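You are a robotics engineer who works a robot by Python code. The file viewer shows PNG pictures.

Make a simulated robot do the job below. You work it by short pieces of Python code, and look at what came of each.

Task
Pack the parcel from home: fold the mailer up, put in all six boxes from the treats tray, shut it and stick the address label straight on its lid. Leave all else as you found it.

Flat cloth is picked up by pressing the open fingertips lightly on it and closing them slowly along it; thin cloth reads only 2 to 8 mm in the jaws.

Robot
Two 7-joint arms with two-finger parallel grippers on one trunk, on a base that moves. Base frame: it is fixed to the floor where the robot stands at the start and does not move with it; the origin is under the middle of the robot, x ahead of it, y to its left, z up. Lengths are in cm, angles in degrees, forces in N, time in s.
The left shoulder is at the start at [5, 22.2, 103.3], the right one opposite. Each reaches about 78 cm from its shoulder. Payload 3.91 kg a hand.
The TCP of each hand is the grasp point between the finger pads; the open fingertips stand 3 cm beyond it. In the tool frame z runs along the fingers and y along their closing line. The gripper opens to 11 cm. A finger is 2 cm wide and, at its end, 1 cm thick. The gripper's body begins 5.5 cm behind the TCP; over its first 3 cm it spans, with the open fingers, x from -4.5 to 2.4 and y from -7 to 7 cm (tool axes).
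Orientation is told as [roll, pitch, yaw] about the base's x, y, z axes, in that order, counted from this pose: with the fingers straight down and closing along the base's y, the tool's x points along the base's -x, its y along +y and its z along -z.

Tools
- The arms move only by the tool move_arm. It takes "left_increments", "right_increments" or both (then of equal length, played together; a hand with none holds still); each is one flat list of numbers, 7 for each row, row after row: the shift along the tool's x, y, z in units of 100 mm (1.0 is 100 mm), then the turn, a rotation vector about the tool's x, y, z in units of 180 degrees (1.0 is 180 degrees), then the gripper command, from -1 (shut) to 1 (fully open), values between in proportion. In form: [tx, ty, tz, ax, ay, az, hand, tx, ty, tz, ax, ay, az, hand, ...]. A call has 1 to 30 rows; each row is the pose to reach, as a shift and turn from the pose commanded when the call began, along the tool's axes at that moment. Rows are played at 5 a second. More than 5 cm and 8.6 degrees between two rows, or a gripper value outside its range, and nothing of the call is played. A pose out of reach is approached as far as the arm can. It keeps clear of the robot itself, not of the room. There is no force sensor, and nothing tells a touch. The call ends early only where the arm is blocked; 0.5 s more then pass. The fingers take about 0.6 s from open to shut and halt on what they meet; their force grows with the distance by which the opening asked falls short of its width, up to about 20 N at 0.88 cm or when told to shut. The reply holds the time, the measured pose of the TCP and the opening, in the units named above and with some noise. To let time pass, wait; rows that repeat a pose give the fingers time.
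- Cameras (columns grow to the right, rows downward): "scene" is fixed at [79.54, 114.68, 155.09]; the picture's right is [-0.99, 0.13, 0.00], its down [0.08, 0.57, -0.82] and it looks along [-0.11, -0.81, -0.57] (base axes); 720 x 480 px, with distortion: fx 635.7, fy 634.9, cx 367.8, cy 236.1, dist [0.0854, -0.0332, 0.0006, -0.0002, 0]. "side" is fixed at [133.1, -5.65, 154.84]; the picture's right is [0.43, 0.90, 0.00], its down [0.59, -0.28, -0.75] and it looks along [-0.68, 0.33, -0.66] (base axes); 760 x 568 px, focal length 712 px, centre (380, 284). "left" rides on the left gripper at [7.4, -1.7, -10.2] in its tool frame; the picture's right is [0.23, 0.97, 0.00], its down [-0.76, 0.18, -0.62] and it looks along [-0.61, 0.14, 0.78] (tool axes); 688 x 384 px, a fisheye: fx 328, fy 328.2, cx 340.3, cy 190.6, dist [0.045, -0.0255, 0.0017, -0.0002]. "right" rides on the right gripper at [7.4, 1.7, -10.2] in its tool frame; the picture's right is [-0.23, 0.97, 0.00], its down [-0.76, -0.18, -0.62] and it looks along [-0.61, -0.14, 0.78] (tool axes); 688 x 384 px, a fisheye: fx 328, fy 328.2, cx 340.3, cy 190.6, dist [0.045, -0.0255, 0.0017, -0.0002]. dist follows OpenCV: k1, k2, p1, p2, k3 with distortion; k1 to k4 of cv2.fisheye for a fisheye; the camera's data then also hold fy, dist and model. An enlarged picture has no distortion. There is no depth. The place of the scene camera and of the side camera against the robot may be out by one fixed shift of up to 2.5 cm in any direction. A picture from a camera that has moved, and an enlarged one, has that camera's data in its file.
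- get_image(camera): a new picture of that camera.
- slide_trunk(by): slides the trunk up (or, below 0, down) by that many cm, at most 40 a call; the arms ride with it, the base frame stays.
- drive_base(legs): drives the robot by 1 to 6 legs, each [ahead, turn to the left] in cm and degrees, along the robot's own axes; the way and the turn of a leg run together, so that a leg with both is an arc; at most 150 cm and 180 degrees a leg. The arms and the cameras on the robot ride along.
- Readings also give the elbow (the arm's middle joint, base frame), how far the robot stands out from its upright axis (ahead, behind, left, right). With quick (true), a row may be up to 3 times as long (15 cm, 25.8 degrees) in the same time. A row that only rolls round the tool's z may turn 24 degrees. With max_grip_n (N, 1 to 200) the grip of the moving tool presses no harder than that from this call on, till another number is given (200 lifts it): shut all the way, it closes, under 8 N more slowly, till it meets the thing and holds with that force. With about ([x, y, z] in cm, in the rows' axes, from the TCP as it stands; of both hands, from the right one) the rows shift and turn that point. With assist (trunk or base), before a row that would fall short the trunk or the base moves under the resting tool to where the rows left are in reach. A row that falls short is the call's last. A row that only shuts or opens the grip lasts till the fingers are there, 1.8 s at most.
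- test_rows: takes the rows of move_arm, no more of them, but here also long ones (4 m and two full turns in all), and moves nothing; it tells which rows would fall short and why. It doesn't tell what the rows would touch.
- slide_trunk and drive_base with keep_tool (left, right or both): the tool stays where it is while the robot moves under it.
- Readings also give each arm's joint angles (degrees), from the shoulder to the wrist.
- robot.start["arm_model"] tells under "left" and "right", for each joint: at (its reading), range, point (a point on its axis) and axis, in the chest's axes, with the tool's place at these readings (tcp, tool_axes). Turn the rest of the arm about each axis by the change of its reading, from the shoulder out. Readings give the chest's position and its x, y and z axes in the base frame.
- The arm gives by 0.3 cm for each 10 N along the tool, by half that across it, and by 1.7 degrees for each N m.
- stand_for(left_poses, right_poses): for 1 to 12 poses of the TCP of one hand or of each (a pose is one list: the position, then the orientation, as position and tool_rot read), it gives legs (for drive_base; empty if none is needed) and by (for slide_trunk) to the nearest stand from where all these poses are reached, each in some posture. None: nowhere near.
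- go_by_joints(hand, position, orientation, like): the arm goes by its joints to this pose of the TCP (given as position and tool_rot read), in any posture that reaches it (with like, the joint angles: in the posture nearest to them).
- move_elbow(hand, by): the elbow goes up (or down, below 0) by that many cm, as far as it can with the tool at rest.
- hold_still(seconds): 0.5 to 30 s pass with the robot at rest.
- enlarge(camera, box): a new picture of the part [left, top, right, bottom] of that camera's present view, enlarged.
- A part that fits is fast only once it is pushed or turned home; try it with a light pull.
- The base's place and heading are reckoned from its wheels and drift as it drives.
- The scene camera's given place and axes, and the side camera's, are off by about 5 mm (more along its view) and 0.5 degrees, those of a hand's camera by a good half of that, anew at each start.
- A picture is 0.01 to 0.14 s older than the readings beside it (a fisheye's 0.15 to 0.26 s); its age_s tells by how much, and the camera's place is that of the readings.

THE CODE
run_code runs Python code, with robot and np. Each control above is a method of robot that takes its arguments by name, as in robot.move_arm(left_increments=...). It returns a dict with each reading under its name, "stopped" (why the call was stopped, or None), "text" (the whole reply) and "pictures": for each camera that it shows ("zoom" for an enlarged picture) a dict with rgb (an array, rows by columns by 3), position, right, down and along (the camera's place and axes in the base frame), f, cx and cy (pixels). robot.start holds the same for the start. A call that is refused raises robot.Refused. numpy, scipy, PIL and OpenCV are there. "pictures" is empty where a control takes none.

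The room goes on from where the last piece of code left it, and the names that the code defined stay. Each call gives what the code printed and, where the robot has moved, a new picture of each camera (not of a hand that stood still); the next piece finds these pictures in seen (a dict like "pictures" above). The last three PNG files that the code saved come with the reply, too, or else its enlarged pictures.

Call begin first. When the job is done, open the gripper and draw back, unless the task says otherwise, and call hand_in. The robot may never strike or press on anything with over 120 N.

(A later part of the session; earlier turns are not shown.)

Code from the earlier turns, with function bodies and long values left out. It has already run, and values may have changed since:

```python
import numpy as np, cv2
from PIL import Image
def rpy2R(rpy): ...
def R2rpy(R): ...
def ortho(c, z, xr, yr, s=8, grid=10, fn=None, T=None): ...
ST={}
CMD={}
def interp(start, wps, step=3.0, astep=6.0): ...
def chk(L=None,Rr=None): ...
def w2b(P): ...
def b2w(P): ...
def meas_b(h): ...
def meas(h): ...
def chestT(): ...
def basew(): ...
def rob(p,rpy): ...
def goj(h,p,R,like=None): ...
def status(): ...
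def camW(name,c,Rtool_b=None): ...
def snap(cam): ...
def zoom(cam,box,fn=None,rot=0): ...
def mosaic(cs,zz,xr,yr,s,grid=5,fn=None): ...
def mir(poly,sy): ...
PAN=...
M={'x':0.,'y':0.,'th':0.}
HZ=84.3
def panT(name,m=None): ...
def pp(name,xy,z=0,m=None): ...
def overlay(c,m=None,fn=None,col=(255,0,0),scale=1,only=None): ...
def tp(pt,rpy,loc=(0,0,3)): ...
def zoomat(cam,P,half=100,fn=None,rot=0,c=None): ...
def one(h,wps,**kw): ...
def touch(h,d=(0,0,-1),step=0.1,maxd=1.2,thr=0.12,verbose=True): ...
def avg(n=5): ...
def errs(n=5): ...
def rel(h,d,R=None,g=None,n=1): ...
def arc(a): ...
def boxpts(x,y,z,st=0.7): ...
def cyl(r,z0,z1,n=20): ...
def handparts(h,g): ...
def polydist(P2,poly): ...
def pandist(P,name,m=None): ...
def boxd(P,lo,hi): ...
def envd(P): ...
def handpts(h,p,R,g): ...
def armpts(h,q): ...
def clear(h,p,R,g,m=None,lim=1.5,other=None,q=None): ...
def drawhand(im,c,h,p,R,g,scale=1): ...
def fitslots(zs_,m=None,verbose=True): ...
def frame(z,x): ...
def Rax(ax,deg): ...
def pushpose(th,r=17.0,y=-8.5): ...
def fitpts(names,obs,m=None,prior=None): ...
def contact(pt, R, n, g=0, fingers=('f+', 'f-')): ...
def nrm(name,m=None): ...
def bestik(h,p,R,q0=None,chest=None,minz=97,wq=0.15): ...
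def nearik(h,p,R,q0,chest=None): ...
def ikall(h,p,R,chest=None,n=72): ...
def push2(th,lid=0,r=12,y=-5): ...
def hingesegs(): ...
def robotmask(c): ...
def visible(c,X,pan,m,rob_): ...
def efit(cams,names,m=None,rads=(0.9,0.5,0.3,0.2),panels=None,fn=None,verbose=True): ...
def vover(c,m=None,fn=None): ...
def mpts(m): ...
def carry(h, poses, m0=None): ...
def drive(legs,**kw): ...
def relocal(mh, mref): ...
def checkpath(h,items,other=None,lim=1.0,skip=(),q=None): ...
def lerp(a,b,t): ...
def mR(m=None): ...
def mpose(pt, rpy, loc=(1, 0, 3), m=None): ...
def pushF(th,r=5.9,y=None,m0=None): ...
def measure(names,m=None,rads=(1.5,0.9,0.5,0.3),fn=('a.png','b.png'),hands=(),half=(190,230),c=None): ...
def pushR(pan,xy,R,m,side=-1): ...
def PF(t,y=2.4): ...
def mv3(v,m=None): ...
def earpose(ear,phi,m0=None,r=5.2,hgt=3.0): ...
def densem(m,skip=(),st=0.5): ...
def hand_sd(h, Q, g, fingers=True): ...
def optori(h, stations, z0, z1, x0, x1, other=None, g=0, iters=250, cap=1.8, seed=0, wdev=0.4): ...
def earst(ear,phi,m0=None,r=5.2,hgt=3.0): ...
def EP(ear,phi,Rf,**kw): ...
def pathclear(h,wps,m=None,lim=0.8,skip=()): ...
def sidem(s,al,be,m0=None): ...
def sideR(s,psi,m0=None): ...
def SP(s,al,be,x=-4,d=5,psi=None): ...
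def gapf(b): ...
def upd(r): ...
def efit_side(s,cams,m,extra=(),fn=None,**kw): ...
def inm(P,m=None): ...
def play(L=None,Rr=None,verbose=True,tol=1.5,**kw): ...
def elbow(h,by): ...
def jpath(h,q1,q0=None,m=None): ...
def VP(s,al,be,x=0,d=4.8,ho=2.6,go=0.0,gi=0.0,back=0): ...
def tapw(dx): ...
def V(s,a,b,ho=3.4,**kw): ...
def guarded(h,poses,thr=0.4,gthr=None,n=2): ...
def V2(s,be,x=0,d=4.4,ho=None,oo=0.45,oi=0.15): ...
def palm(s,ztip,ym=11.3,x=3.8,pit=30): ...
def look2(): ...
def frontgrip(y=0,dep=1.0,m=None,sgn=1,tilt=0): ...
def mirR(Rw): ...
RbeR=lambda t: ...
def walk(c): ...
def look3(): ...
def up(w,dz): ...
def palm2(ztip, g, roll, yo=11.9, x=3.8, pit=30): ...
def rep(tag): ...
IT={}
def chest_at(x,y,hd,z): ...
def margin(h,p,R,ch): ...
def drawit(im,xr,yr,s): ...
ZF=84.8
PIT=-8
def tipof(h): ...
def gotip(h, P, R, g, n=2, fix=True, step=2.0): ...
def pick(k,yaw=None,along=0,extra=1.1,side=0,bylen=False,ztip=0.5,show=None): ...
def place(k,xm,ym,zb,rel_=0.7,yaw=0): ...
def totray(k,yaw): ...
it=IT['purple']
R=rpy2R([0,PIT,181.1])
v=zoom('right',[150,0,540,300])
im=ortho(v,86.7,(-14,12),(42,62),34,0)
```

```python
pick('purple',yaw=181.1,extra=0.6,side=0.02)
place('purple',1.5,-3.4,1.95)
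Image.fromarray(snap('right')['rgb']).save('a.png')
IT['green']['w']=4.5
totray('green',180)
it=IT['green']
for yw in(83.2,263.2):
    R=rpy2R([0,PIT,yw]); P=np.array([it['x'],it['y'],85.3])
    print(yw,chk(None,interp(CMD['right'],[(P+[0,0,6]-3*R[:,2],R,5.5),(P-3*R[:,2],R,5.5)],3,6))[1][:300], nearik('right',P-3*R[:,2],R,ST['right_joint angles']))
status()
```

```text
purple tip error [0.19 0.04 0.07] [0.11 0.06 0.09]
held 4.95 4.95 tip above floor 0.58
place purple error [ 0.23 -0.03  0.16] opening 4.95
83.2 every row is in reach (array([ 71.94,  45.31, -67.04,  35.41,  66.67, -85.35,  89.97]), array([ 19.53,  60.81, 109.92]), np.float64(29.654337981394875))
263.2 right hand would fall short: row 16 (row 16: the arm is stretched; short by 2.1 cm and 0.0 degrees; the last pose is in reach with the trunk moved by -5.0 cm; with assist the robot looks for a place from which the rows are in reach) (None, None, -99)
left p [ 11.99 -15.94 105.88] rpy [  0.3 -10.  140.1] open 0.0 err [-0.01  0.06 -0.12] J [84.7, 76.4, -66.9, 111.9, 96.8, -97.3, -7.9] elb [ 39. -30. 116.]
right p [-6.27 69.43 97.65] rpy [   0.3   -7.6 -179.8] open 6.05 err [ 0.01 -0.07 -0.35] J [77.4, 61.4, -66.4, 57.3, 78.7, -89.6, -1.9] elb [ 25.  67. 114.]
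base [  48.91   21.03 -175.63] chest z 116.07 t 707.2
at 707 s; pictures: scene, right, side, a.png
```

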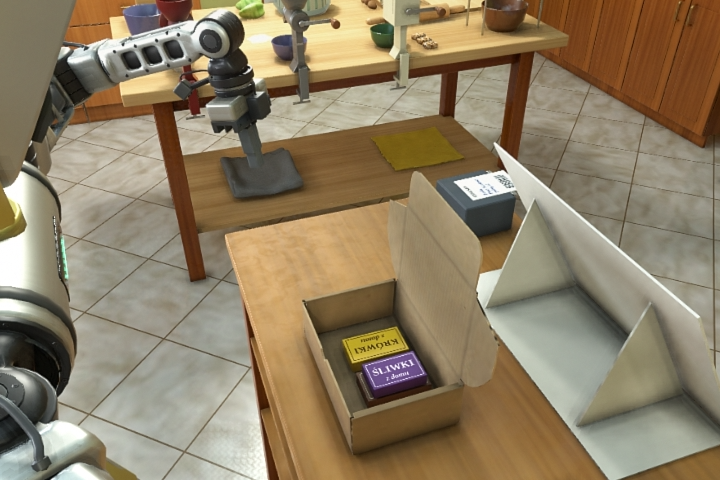

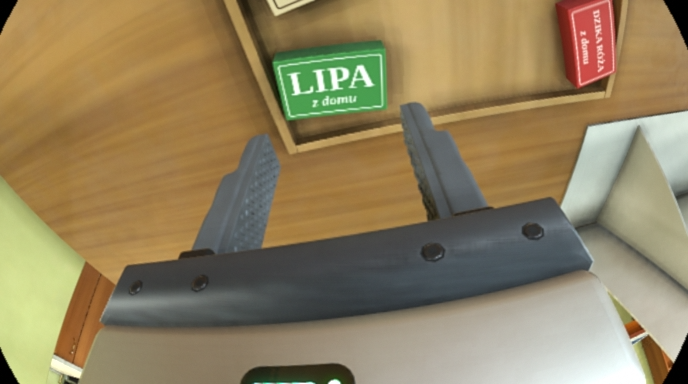

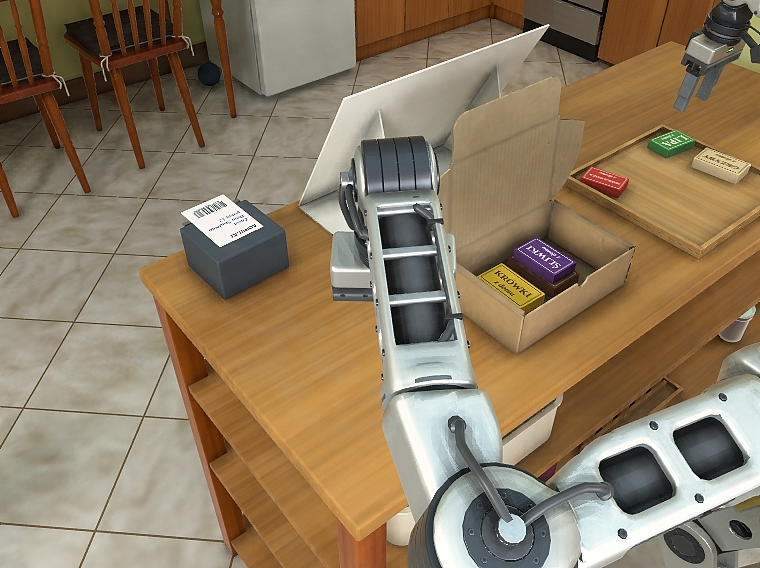

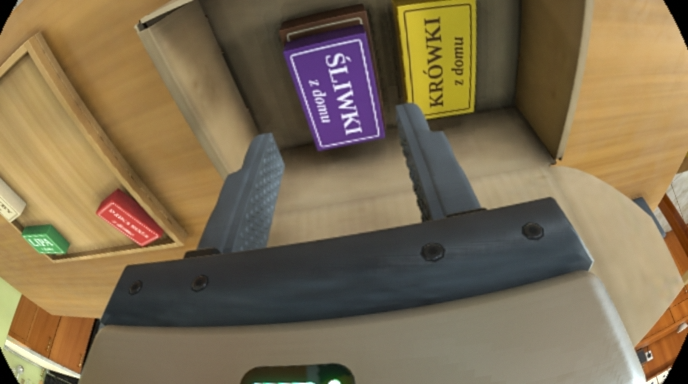

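```python
it=IT['beige']
pick('beige',yaw=98.1,bylen=True,extra=1.3)
R=rpy2R([0,PIT,115]); P=np.array([1.5,61.5,ZF+it['tipz']])
one('right',[(P+[0,0,5]-3*R[:,2],R,0),(P+[0,0,1.5]-3*R[:,2],R,0,2)])
gotip('right',P+[0,0,0.5],R,0); print(gotip('right',P+[0,0,0.03],R,0,step=1))
one('right',[rel('right',[0,0,0],None,it['g']+1.0,4)],check=False)
one('right',[rel('right',[0,0,6],None,it['g']+1.0)],step=2)
it.update(x=1.5,y=61.5,a=25)
pick('beige',yaw=205,extra=1.3,show='a.png')
status()
```

```text
beige tip error [ 0.01 -0.05  0.09] [-0.    0.01  0.06]
held 8.34 8.34 tip above floor 0.56
[ 0.1   0.06 -0.1 ]
beige tip error [0.13 0.11 0.06] [0.01 0.08 0.06]
held 5.04 5.04 tip above floor 0.47
left p [ 11.98 -15.93 105.88] rpy [  0.3 -10.  140.1] open 0.0 err [-0.02  0.07 -0.12] J [84.7, 76.4, -66.9, 111.9, 96.8, -97.3, -7.9] elb [ 39. -31. 116.]
right p [ 1.84 61.73 97.68] rpy [   0.1   -7.6 -155. ] open 5.04 err [-0.04  0.06 -0.35] J [67.7, 76.6, -62.3, 93.3, 86.1, -88.6, -5.3] elb [ 31.  70. 114.]
base [  48.91   21.03 -175.63] chest z 116.03 t 730.7
at 731 s; pictures: scene, right, side, a.png
```

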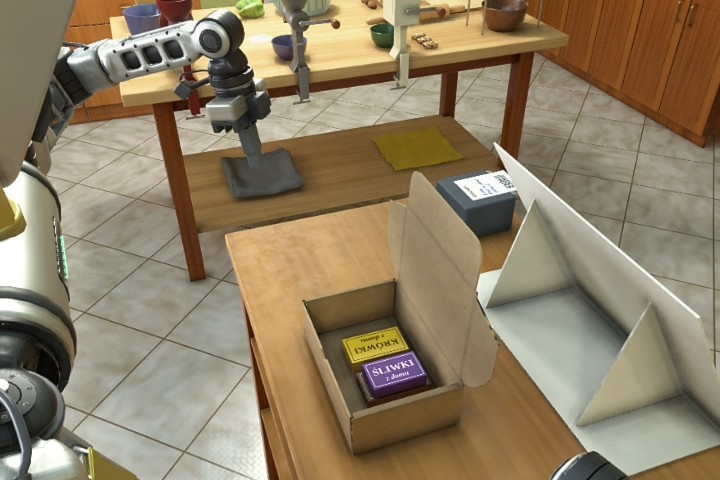

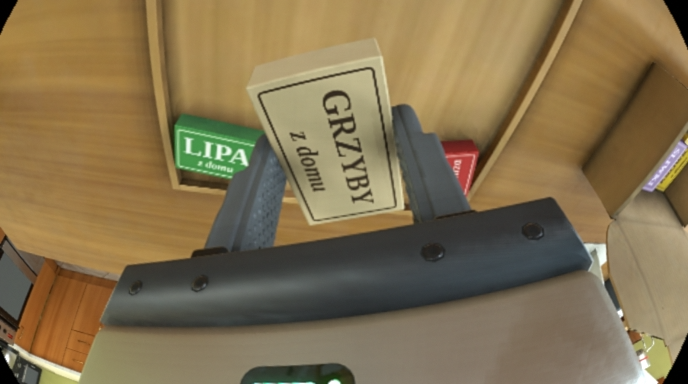

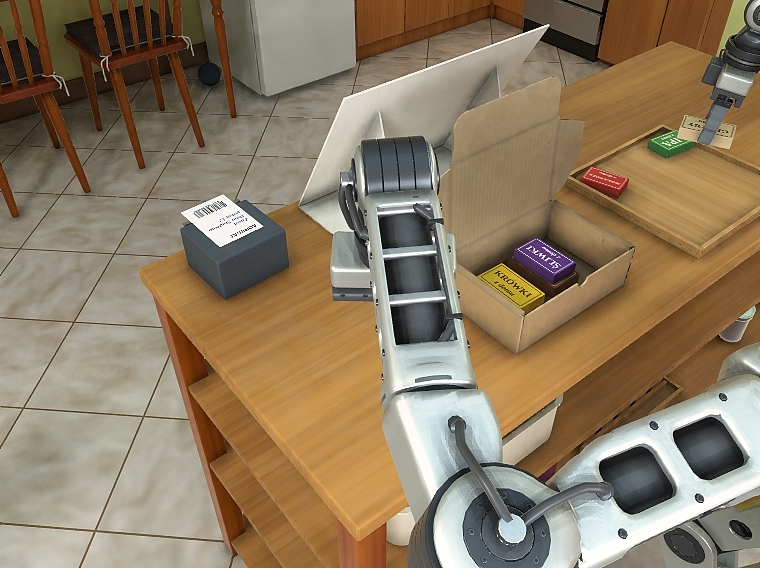

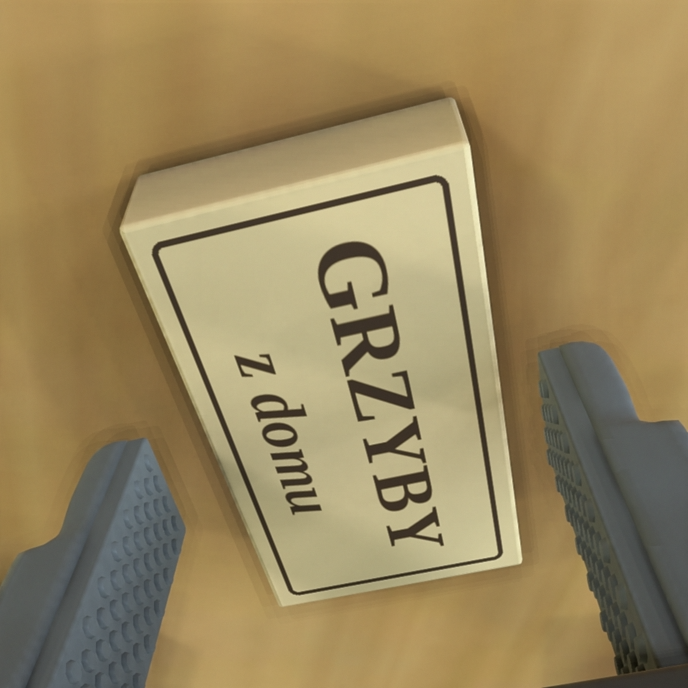

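```python
place('beige',1.5,3.35,1.95)
Image.fromarray(snap('right')['rgb']).save('a.png')
totray('green',120)
pick('green',yaw=83.2,extra=0.9,along=-0.3,show='b.png')
one('right',[(np.array([-2,62,98.]),rpy2R([0,PIT,130]),0)])
place('green',1.5,-3.4,3.9)
Image.fromarray(snap('right')['rgb']).save('c.png')
status()
```

```text
place beige error [0.25 0.07 0.02] opening 5.04
green tip error [ 0.02  0.08 -0.07] [ 0.25  0.23 -0.  ]
held 4.72 4.72 tip above floor 0.51
place green error [0.04 0.   0.07] opening 4.72
left p [ 11.99 -15.94 105.88] rpy [  0.3 -10.  140.1] open 0.0 err [-0.01  0.06 -0.12] J [85.5, 76.3, -67.3, 111.7, 97.1, -97.5, -7.9] elb [ 39. -31. 116.]
right p [ 4.02 22.31 97.47] rpy [  -0.1   -7.8 -179.7] open 5.35 err [ 0.22 -0.07 -0.  ] J [79.1, 21.8, -76.0, 98.8, 73.7, -99.7, 77.5] elb [ 14.  50. 111.]
base [  48.91   21.03 -175.63] chest z 115.82 t 762.6
at 763 s; pictures: scene, right, side, a.png, b.png, c.png
```

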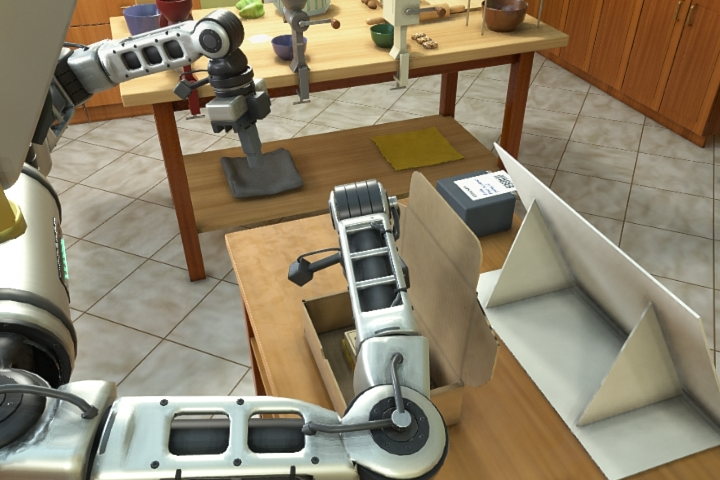

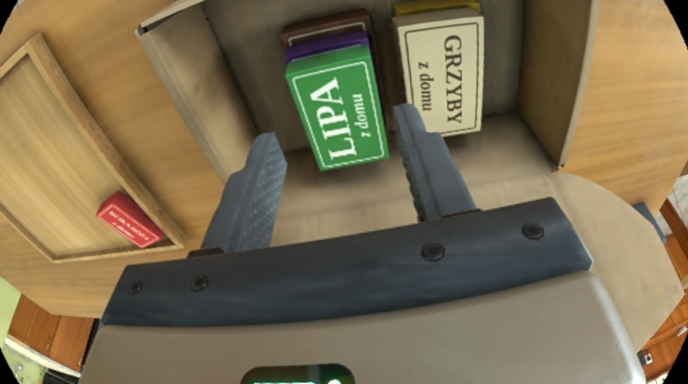

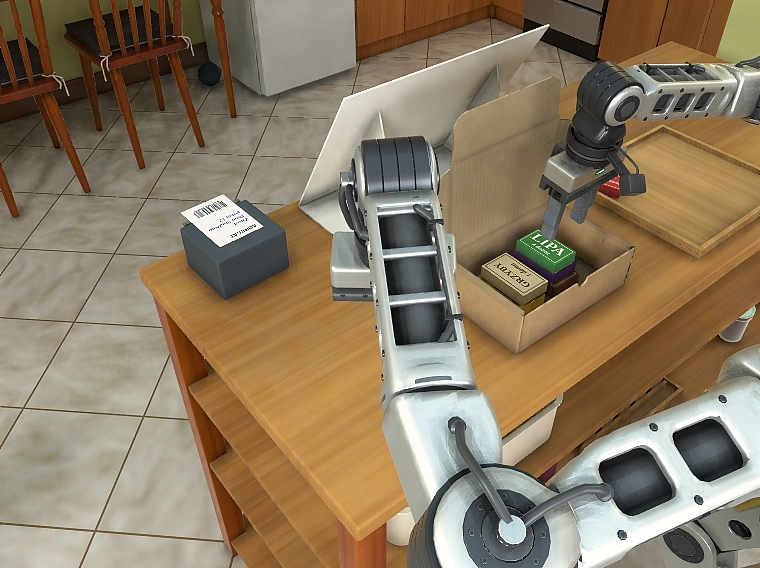

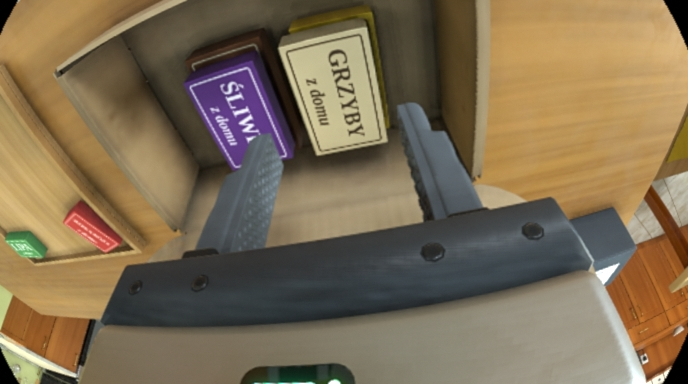

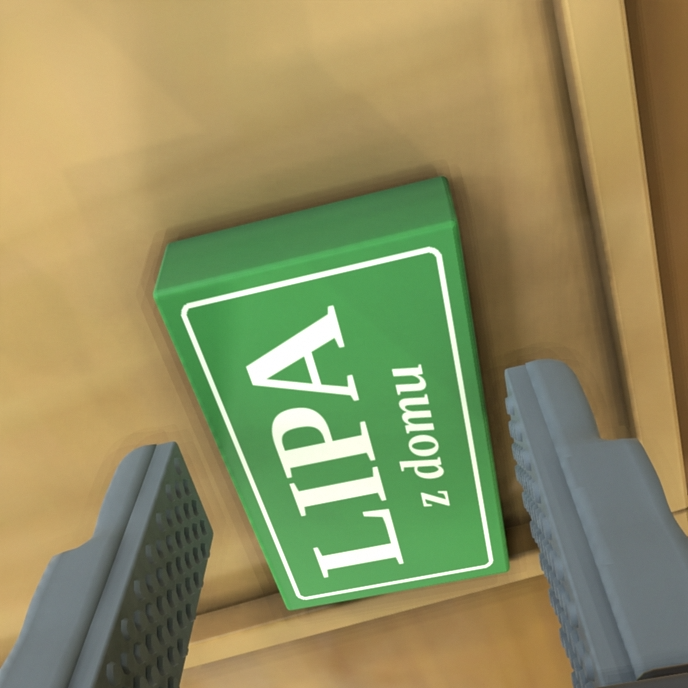

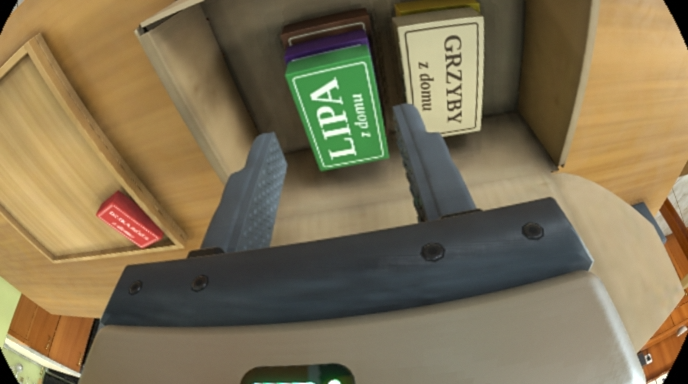

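```python
it=IT['red']; it['w']=4.3
one('right',[(np.array([6,33,99.]),None,6),(np.array([5,48,99.]),None,6)])
R=rpy2R([0,PIT,186]); P=np.array([-4.1,49.85,88.2])
one('right',[(P+[0,0,5]-3*R[:,2],R,5.3),(P-3*R[:,2],R,5.3,3)])
v=zoom('right',[190,0,500,270]); 
def drawfing(im,xr,yr,s,z):
    p,R=meas('right'); g=ST['right_opening']
    for sg in(1,-1):
        Q=np.array([p+R@[x,sg*y,3] for x,y in[(-1,g/2),(1,g/2),(1,g/2+1),(-1,g/2+1)]])
        cv2.polylines(im,[np.c_[(yr[1]-Q[:,1])*s,(xr[1]-Q[:,0])*s].round().astype(np.int32)],True,(255,0,255),1)
    return im
ims=[drawfing(drawit(ortho(v,z,(-14,2),(43,56),50,0),(-14,2),(43,56),50),(-14,2),(43,56),50,z) for z in(86.65,85.9)]
Image.fromarray(np.hstack(ims)).save('a.png'); status()
```

```text
left p [ 11.99 -15.94 105.88] rpy [  0.3 -10.  140.1] open 0.0 err [-0.01  0.06 -0.12] J [85.4, 76.4, -67.4, 111.8, 97.1, -97.5, -7.9] elb [ 39. -31. 116.]
right p [-3.62 49.83 90.94] rpy [  -0.1   -7.7 -173.9] open 5.27 err [ 0.06 -0.06 -0.23] J [69.7, 56.9, -72.9, 89.5, 75.4, -83.2, 29.5] elb [ 24.  65. 110.]
base [  48.91   21.03 -175.63] chest z 115.9 t 766.9
at 767 s; pictures: scene, right, side, a.png
```

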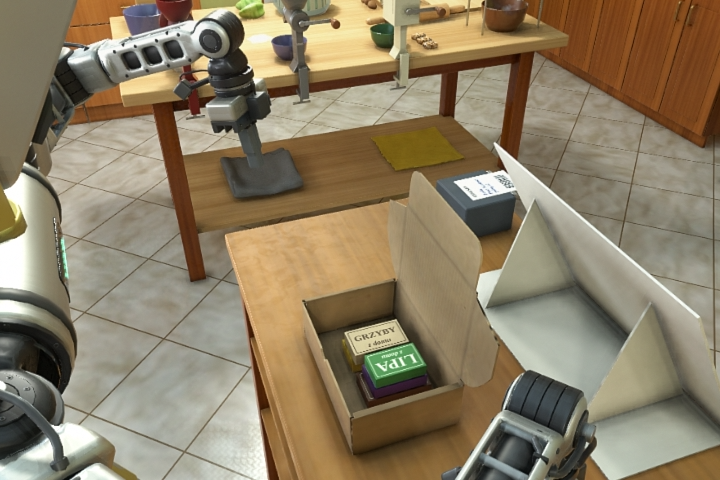

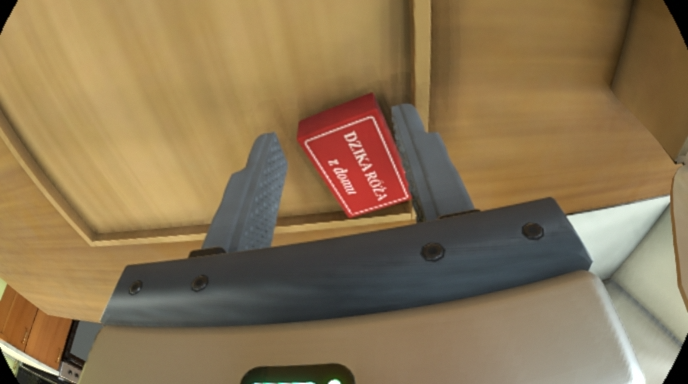

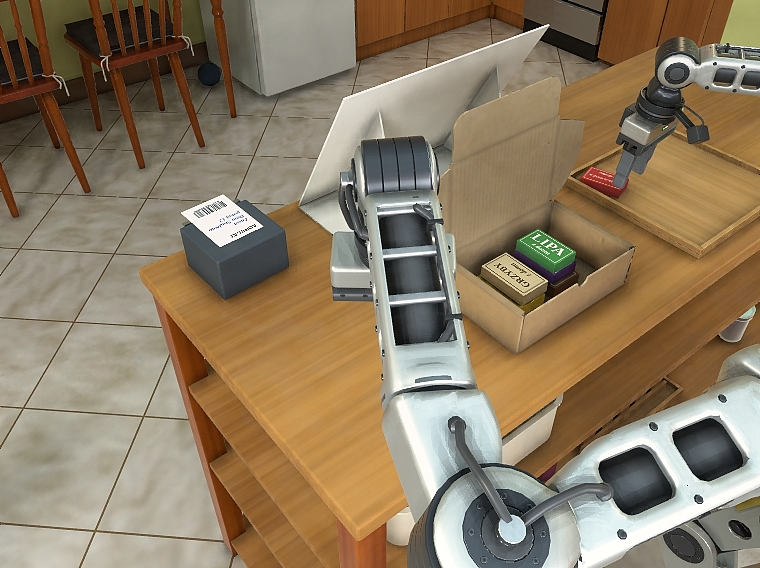

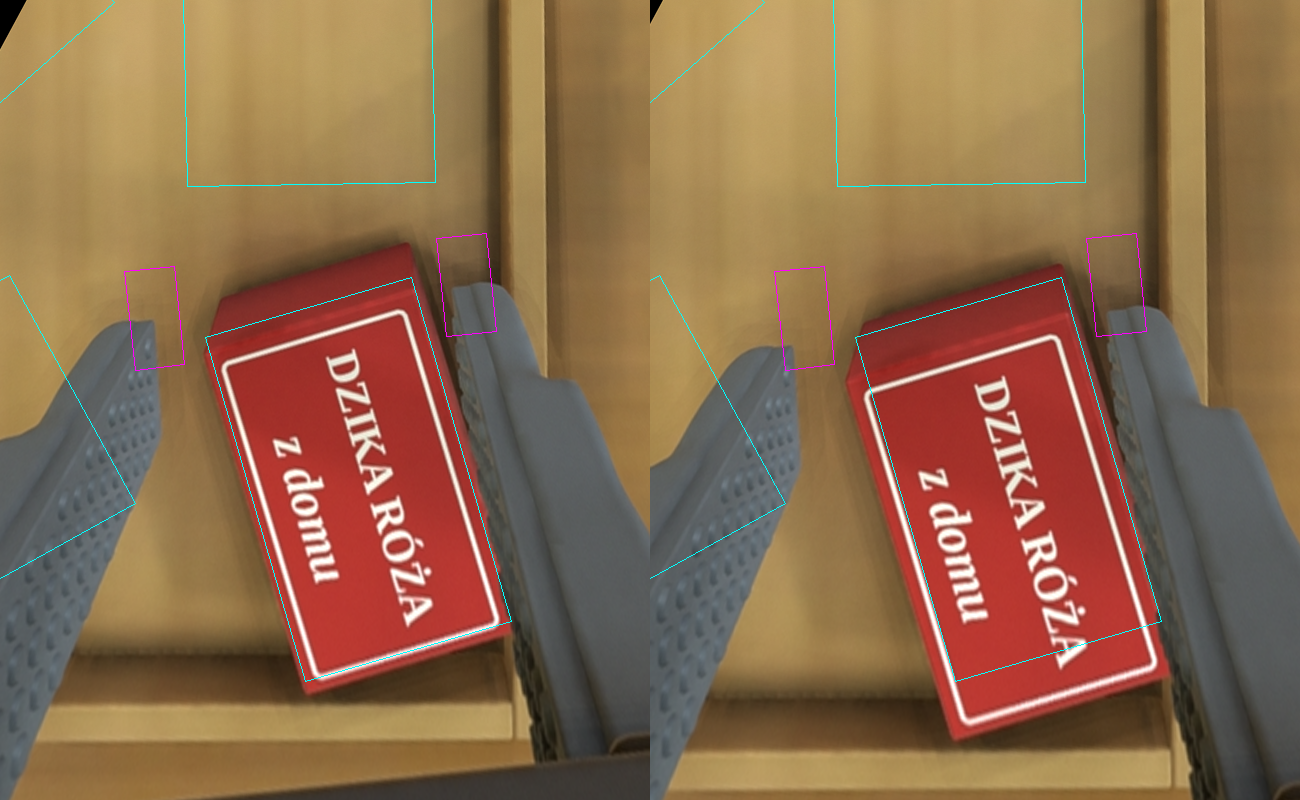

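```python
P=np.array([-4.1,49.87,85.4])
gotip('right',P+[0,0,1.0],R,5.3); e=gotip('right',P,R,5.3,step=1); print(e)
assert e[2]<0.35
a=np.radians(24); u=np.array([np.cos(a),np.sin(a),0]); v=np.array([-u[1],u[0],0]); C=np.array([-10.5,45.85,85.4])
R2_=rpy2R([0,PIT,200]); Pn=C+u*6.7+v*2.7
print(gotip('right',Pn,R2_,5.4,step=0.7,n=3))
one('right',[rel('right',[0,0,3.5],None,5.4,2)])
v_=zoom('right',[190,0,500,270])
im=drawfing(drawit(ortho(v_,86.55,(-14,2),(43,56),50,0),(-14,2),(43,56),50),(-14,2),(43,56),50,0)
Image.fromarray(im).save('a.png'); status()
```

```text
[ 0.12  0.09 -0.06]
[ 0.21 -0.04  0.15]
left p [ 11.99 -15.94 105.88] rpy [  0.3 -10.  140.1] open 0.0 err [-0.01  0.06 -0.12] J [85.4, 76.4, -67.4, 111.8, 97.1, -97.5, -7.9] elb [ 39. -31. 116.]
right p [-4.94 51.14 91.87] rpy [   0.1   -7.6 -159.9] open 5.27 err [ 0.15 -0.04 -0.33] J [70.6, 56.1, -71.3, 84.3, 77.8, -83.9, 10.5] elb [ 23.  65. 110.]
base [  48.91   21.03 -175.63] chest z 115.89 t 770.4
at 770 s; pictures: scene, right, side, a.png
```

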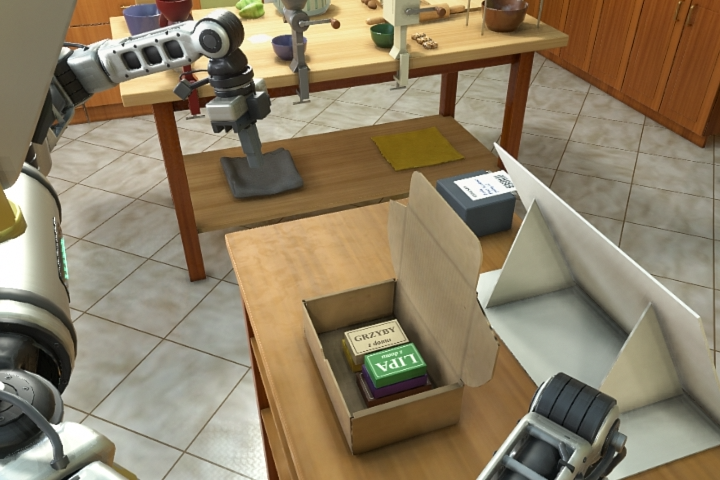

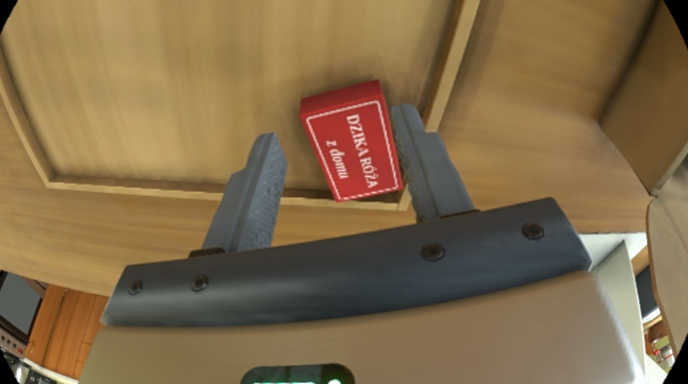

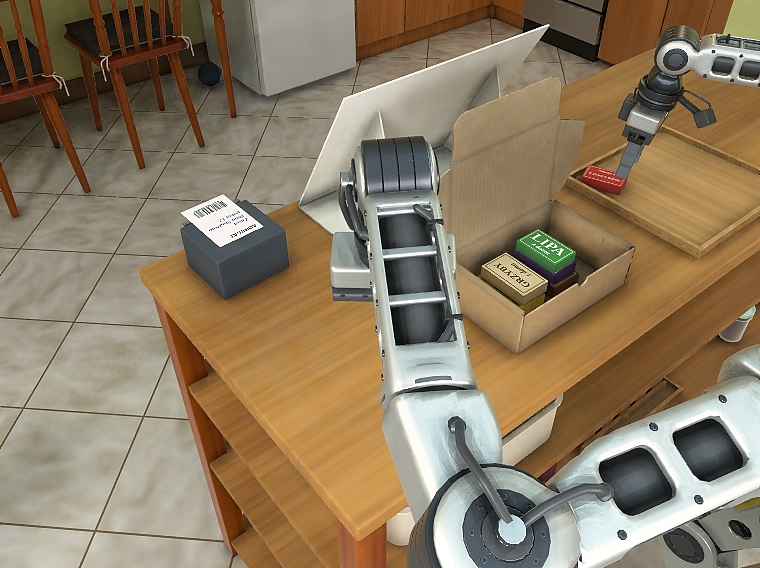

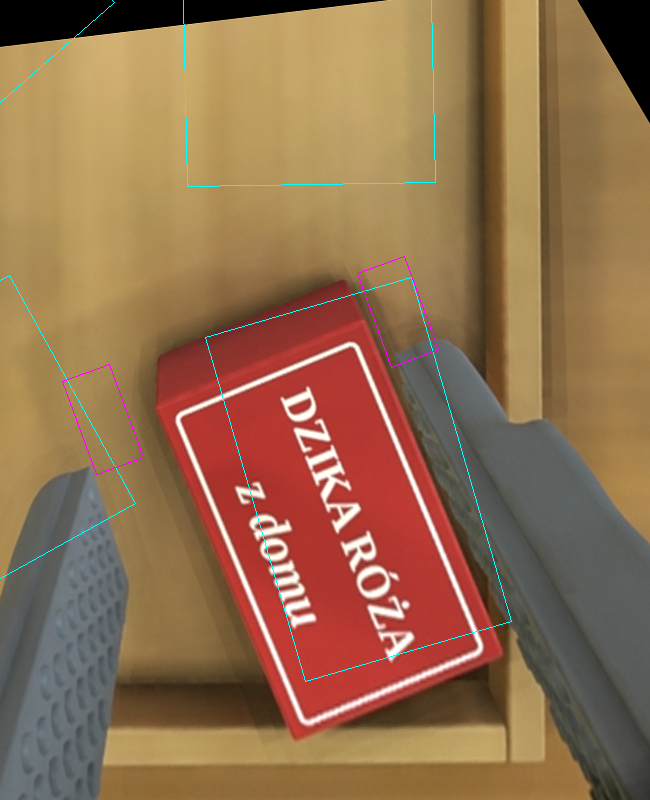

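```python
IT['red'].update(x=-8.45,y=49.42,a=22.5,w=4.35)
pick('red',yaw=202.5,along=-1.5,extra=0.8)
place('red',1.5,3.35,3.9)
one('right',[(np.array([9,36,106.]),rpy2R([0,-10,200]),0),(np.array([14,52,106.]),rpy2R([0,-10,220]),0)])
m=measure(['x','y','th','front','back','lid'],fn=('a.png','b.png'),half=(150,130))
status()
```

```text
red tip error [ 0.22 -0.12  0.07] [0.08 0.05 0.15]
held 4.39 4.39 tip above floor 0.65
place red error [ 0.14  0.03 -0.02] opening 4.39
{'x': 3.01, 'y': 19.02, 'th': 180.06, 'front': 89.62, 'back': 87.59, 'lid': -1.22} n 116 med 0.38
left p [ 11.99 -15.95 105.88] rpy [  0.3 -10.  140.1] open 0.0 err [-0.01  0.05 -0.12] J [84.8, 76.7, -67.7, 112.1, 96.7, -96.6, -8.0] elb [ 39. -31. 116.]
right p [ 13.94  52.09 105.8 ] rpy [   0.5  -10.  -139.8] open 0.01 err [-0.06  0.09 -0.2 ] J [76.9, 89.2, -58.5, 127.6, 101.1, -94.7, 3.9] elb [ 38.  72. 117.]
base [  48.91   21.03 -175.63] chest z 116.4 t 787.8
at 788 s; pictures: scene, right, side, a.png, b.png
```

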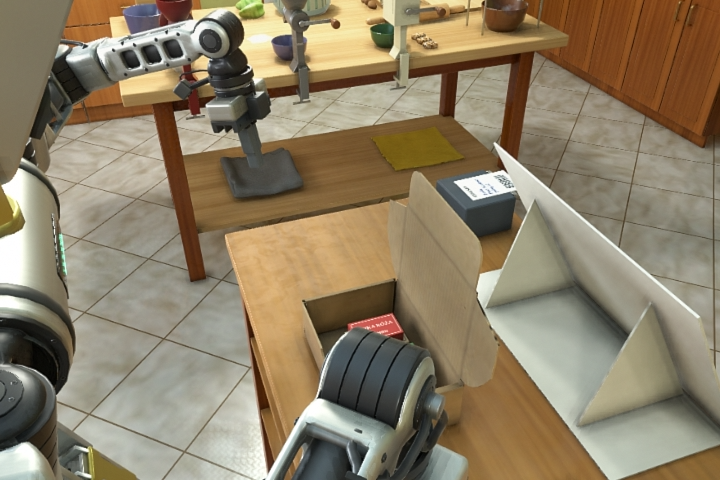

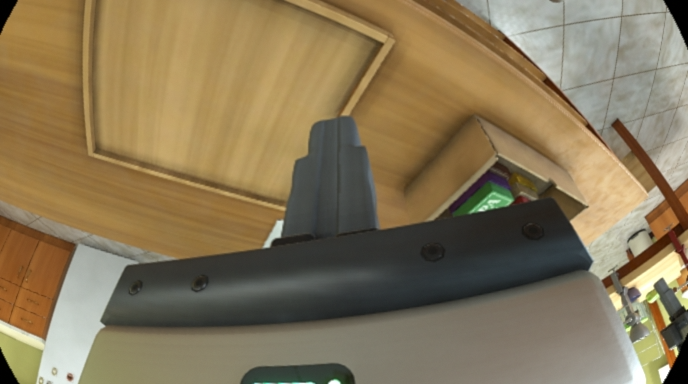

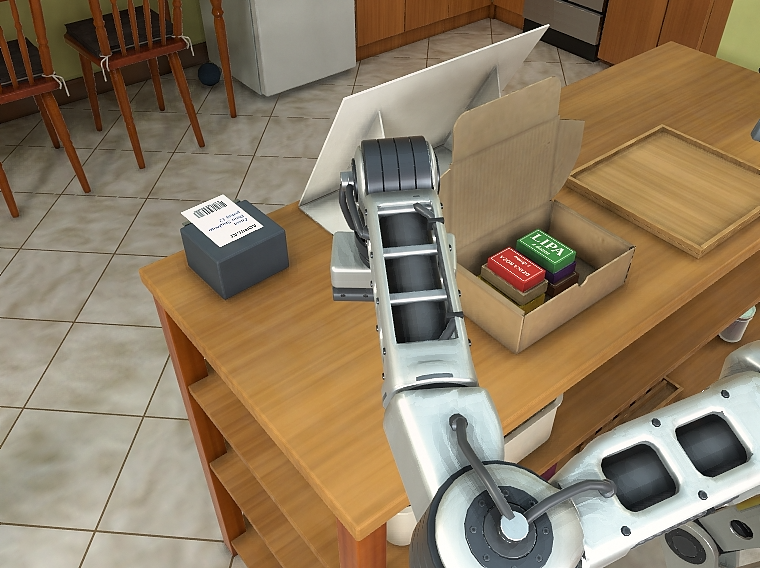

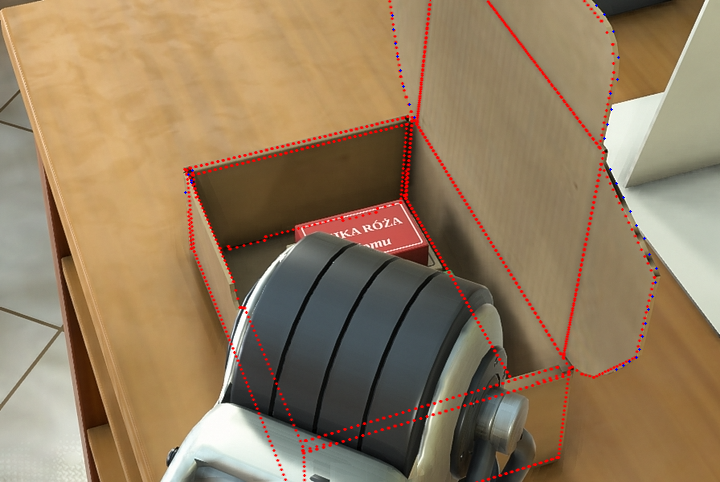

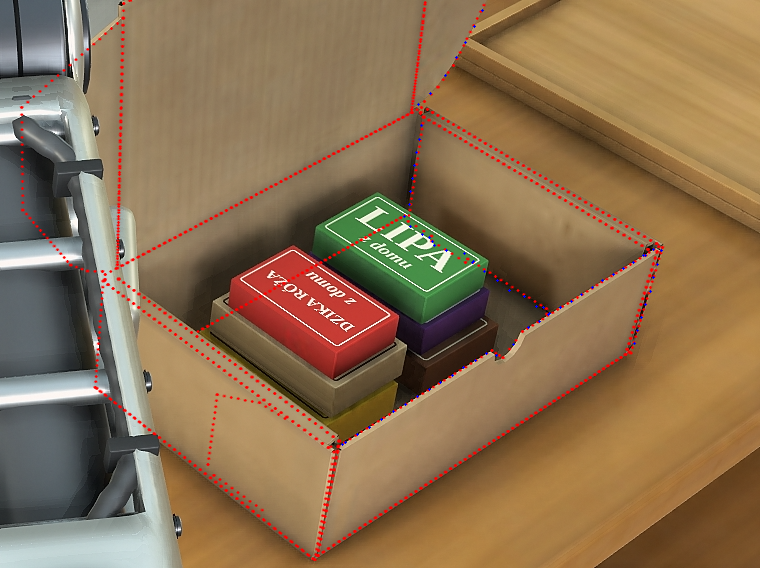

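```python
M.update({k:m[k] for k in ['x','y','th','front','back','lid']}); M['wingL']=0; M['wingR']=0
for k in ['lid','tuck','wingL','wingR','front','back','outL','spL','inL','beL']: print(k,PAN[k][0],PAN[k][1],np.round(PAN[k][2],2).tolist())
print(HZ)
for pn,xy in[('lid',(14.7,10.7)),('lid',(29.35,10.7)),('spL',(7,19.15)),('front',(-14.7,5))]: print(pn,inm(pp(pn,xy,-0.15)),inm(pp(pn,xy,-0.3)))
zoomat('scene',pp('base',(7.5,-12),8),45,'a.png'); zoomat('scene',pp('base',(7.5,12),8),45,'b.png')
```

```text
lid back ((14.7, 0), (0, -1)) [[14.7, -10.7], [29.35, -10.7], [29.35, 10.7], [14.7, 10.7]]
tuck lid ((29.35, 0), (0, -1)) [[29.35, -10.25], [34.0, -10.25], [35.3, -9.7], [35.8, -8.4], [35.8, 8.4], [35.3, 9.7], [34.0, 10.25], [29.35, 10.25]]
wingL lid ((0, 10.7), (1, 0)) [[14.9, 10.7], [15.0, 11.7], [15.5, 12.7], [16.4, 13.8], [21.0, 16.8], [26.5, 16.8], [28.6, 10.7]]
wingR lid ((0, -10.7), (-1, 0)) [[14.9, -10.7], [15.0, -11.7], [15.5, -12.7], [16.4, -13.8], [21.0, -16.8], [26.5, -16.8], [28.6, -10.7]]
front base ((-7.55, 0), (0, 1)) [[-7.55, -11.5], [-14.7, -11.5], [-14.7, -1.1], [-13.65, 0.0], [-14.7, 1.1], [-14.7, 11.5], [-7.55, 11.5]]
back base ((7.55, 0), (0, -1)) [[7.55, -11.5], [14.7, -11.5], [14.7, 11.5], [7.55, 11.5]]
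outL base ((0, 11.8), (1, 0)) [[-7.65, 11.8], [-7.65, 18.8], [7.65, 18.8], [7.65, 11.8]]
spL outL ((0, 18.8), (1, 0)) [[-7.3, 18.8], [-7.3, 19.5], [7.3, 19.5], [7.3, 18.8]]
inL spL ((0, 19.5), (1, 0)) [[-7.3, 19.5], [-7.0, 26.4], [-5.3, 26.4], [-5.2, 26.7], [-2.8, 26.7], [-2.7, 26.4], [2.7, 26.4], [2.8, 26.7], [5.2, 26.7], [5.3, 26.4], [7.0, 26.4], [7.3, 19.5]]
beL back ((0, 11.5), (1, 0)) [[7.85, 11.5], [7.85, 18.1], [8.3, 18.55], [12.8, 18.55], [14.05, 16.1], [14.4, 11.5]]
84.3
lid [ 8.   10.7   7.13] [ 8.15 10.7   7.12]
lid [ 8.92 10.7  21.75] [ 9.07 10.7  21.75]
spL [ 7.   11.45  7.15] [ 7.   11.45  7.3 ]
front [-7.75  5.    7.15] [-7.9   5.    7.15]
at 788 s; pictures: a.png, b.png
```

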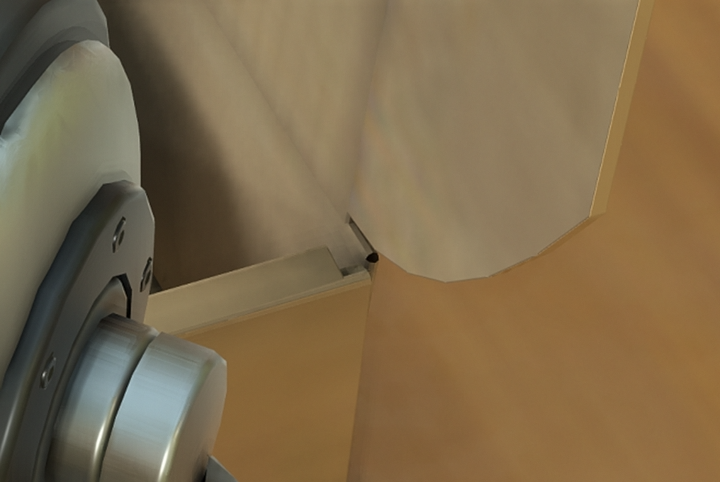

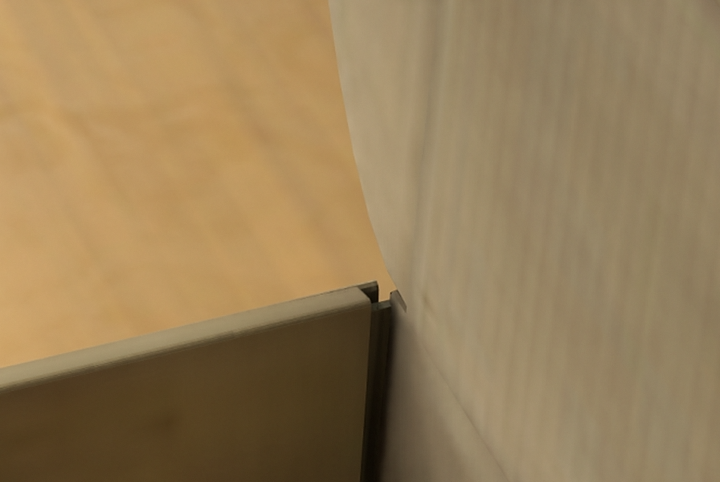

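```python
def tuckgrip(h,y,dep=3.8,tilt=30,m=None,cam=1):
    m=m or M; sy=1 if h=='left' else -1; T=panT('tuck',m)[:3,:3]; a=np.radians(tilt)
    z=T@np.array([-np.cos(a),-sy*np.sin(a),0]); R=frame(z,T@np.array([0,sy*cam,0]))
    return pp('tuck',(35.8-dep,y),-0.15,m)-3*z,R
def WP(s,phi,m0=None,r=4.6,ss=9.0,dn=0.6):
    sy=1 if s=='L' else -1; m=dict(m0 or M); m['wing'+s]=phi; t=np.clip(phi/130,0,1)
    R=mR(m)@frame((-0.13+0.4*t,-0.8*sy,-dn),(-1,0,0))
    return contact(pp('wing'+s,(14.7+ss,(10.7+r)*sy),-0.3,m),R,nrm('wing'+s,m)),R
for s,h,o in(('R','right','left'),('L','left','right')):
    sy=1 if s=='L' else -1
    ph,Rh=tuckgrip(o,2*sy)
    checkpath(o,[('hold',ph,Rh,0.3,M)],lim=1.5,skip=('f+-tuck','f--tuck'))
    checkpath(h,[(phi,)+WP(s,phi)+(0,dict(M,**{'wing'+s:max(phi,0)})) for phi in(-14,0,30,60,90,110,128)],other=(ph,Rh,0.3),lim=1.5)
```

```text
hold [ -6.2  19.5 111.3] [ 93.   5. -67.  48. 102. -92. -47.] mg 23 elb [ 16.  -5. 119.] []
-14 [ -8.3  36.2 102.2] [ 72.  38. -57.  56. 119. -90.  17.] mg 25 elb [ 17.  58. 110.] ['f+-wingR 1.1', 'f--wingR 1.2']
0 [ -7.1  36.6 102. ] [ 70.  40. -56.  61. 119. -89.  19.] mg 26 elb [ 18.  59. 109.] ['f+-wingR 0.0', 'f--wingR 0.1']
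30 [ -4.6  36.6 101.8] [ 65.  49. -55.  77. 119. -79.  24.] mg 36 elb [ 21.  62. 109.] ['f+-wingR 0.0', 'f--wingR 0.3']
60 [ -2.5  35.3 101.9] [ 61.  54. -55.  90. 117. -69.  30.] mg 46 elb [ 23.  64. 108.] ['f+-wingR 0.0', 'f--wingR 0.5']
90 [ -0.8  33.1 101.9] [ 60.  57. -56. 100. 111. -59.  38.] mg 44 elb [ 25.  65. 109.] ['f+-wingR 0.0', 'f--wingR 0.6']
110 [  0.3  31.3 101.8] [ 59.  58. -57. 106. 105. -53.  45.] mg 38 elb [ 25.  66. 108.] ['f+-wingR 0.0', 'f--wingR 0.5']
128 [  0.2  29.8 101.7] [ 60.  57. -60. 109.  99. -49.  51.] mg 35 elb [ 24.  65. 109.] ['f+-wingR 0.0', 'f--wingR 0.4']
hold [ -6.2  18.5 111.3] [ 90.  15. -65.  60.  99. -91. -38.] mg 24 elb [ 13.  46. 117.] []
-14 [ -8.2   1.8 102.2] [ 79.  21. -59.  32. 116. -98.   6.] mg 17 elb [ 18. -13. 112.] ['f+-wingL 1.2', 'f--wingL 1.1']
0 [ -7.1   1.4 102. ] [ 77.  25. -58.  40. 116. -97.   9.] mg 18 elb [ 19. -15. 111.] ['f+-wingL 0.1', 'f--wingL 0.0']
30 [ -4.6   1.4 101.8] [ 70.  36. -56.  62. 117. -87.  17.] mg 28 elb [ 23. -19. 109.] ['f+-wingL 0.3', 'f--wingL 0.0']
60 [ -2.4   2.7 101.9] [ 65.  42. -54.  78. 114. -77.  25.] mg 38 elb [ 25. -22. 108.] ['f+-wingL 0.5', 'f--wingL 0.0']
90 [ -0.8   4.9 101.9] [ 63.  46. -56.  90. 111. -67.  32.] mg 48 elb [ 27. -23. 107.] ['f+-wingL 0.6', 'f--wingL 0.0']
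110 [  0.3   6.7 101.8] [ 61.  47. -56.  97. 106. -61.  38.] mg 47 elb [ 28. -24. 107.] ['f+-wingL 0.5', 'f--wingL 0.0']
128 [  0.2   8.2 101.7] [ 61.  47. -58. 100. 102. -56.  43.] mg 44 elb [ 28. -24. 107.] ['f+-wingL 0.4', 'f--wingL 0.0']
at 788 s; pictures: none, as the robot has not moved
```

```python
ph,Rh=tuckgrip('left',-2)
w=[(np.array([8,-8,118.]),rpy2R([0,-15,110]),3),(ph-Rh[:,2]*7,Rh,3.2)]
print(R2rpy(Rh)); pathclear('left',w+[(ph,Rh,3.2)]); one('left',w)
p,R=WP('R',-14)
w=[(p+mv3([-6,-10,4]),R,0),(p+mv3([0,-5,1]),R,0)]
pathclear('right',w+[(p,R,0)]); one('right',w)
m=measure(['x','y','th','back','lid','tuck','wingR','wingL'],hands=[('left',pp('tuck',(33,0)),150),('right',pp('lid',(22,-10)),170)],fn=('a.png','b.png','c.png'),c=(0,19,96))
status()
```

```text
[ -4.18 -29.93  92.15]
left path clearance min 1.4 at 48/51 
right path clearance min 1.1 at 29/33 
{'x': 2.97, 'y': 19.04, 'th': 180.21, 'back': 88.86, 'lid': -3.19, 'tuck': 1.73, 'wingR': 2.08, 'wingL': -1.86} n 383 med 0.78
left p [ -6.82  15.96 117.26] rpy [ -4.2 -29.8  92. ] open 3.14 err [-0.2  -0.05 -0.08] J [102.3, 5.4, -72.0, 38.2, 110.3, -97.8, -52.8] elb [ 17.  -5. 123.]
right p [ -8.24  41.4  102.84] rpy [  53.5    4.9 -173.6] open 0.01 err [ 0.05  0.16 -0.35] J [76.6, 41.1, -64.4, 49.1, 125.2, -94.1, 10.3] elb [ 18.  59. 112.]
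base [  48.91   21.03 -175.63] chest z 116.37 t 794.6
at 795 s; pictures: scene, right, left, side, a.png, b.png, c.png
```

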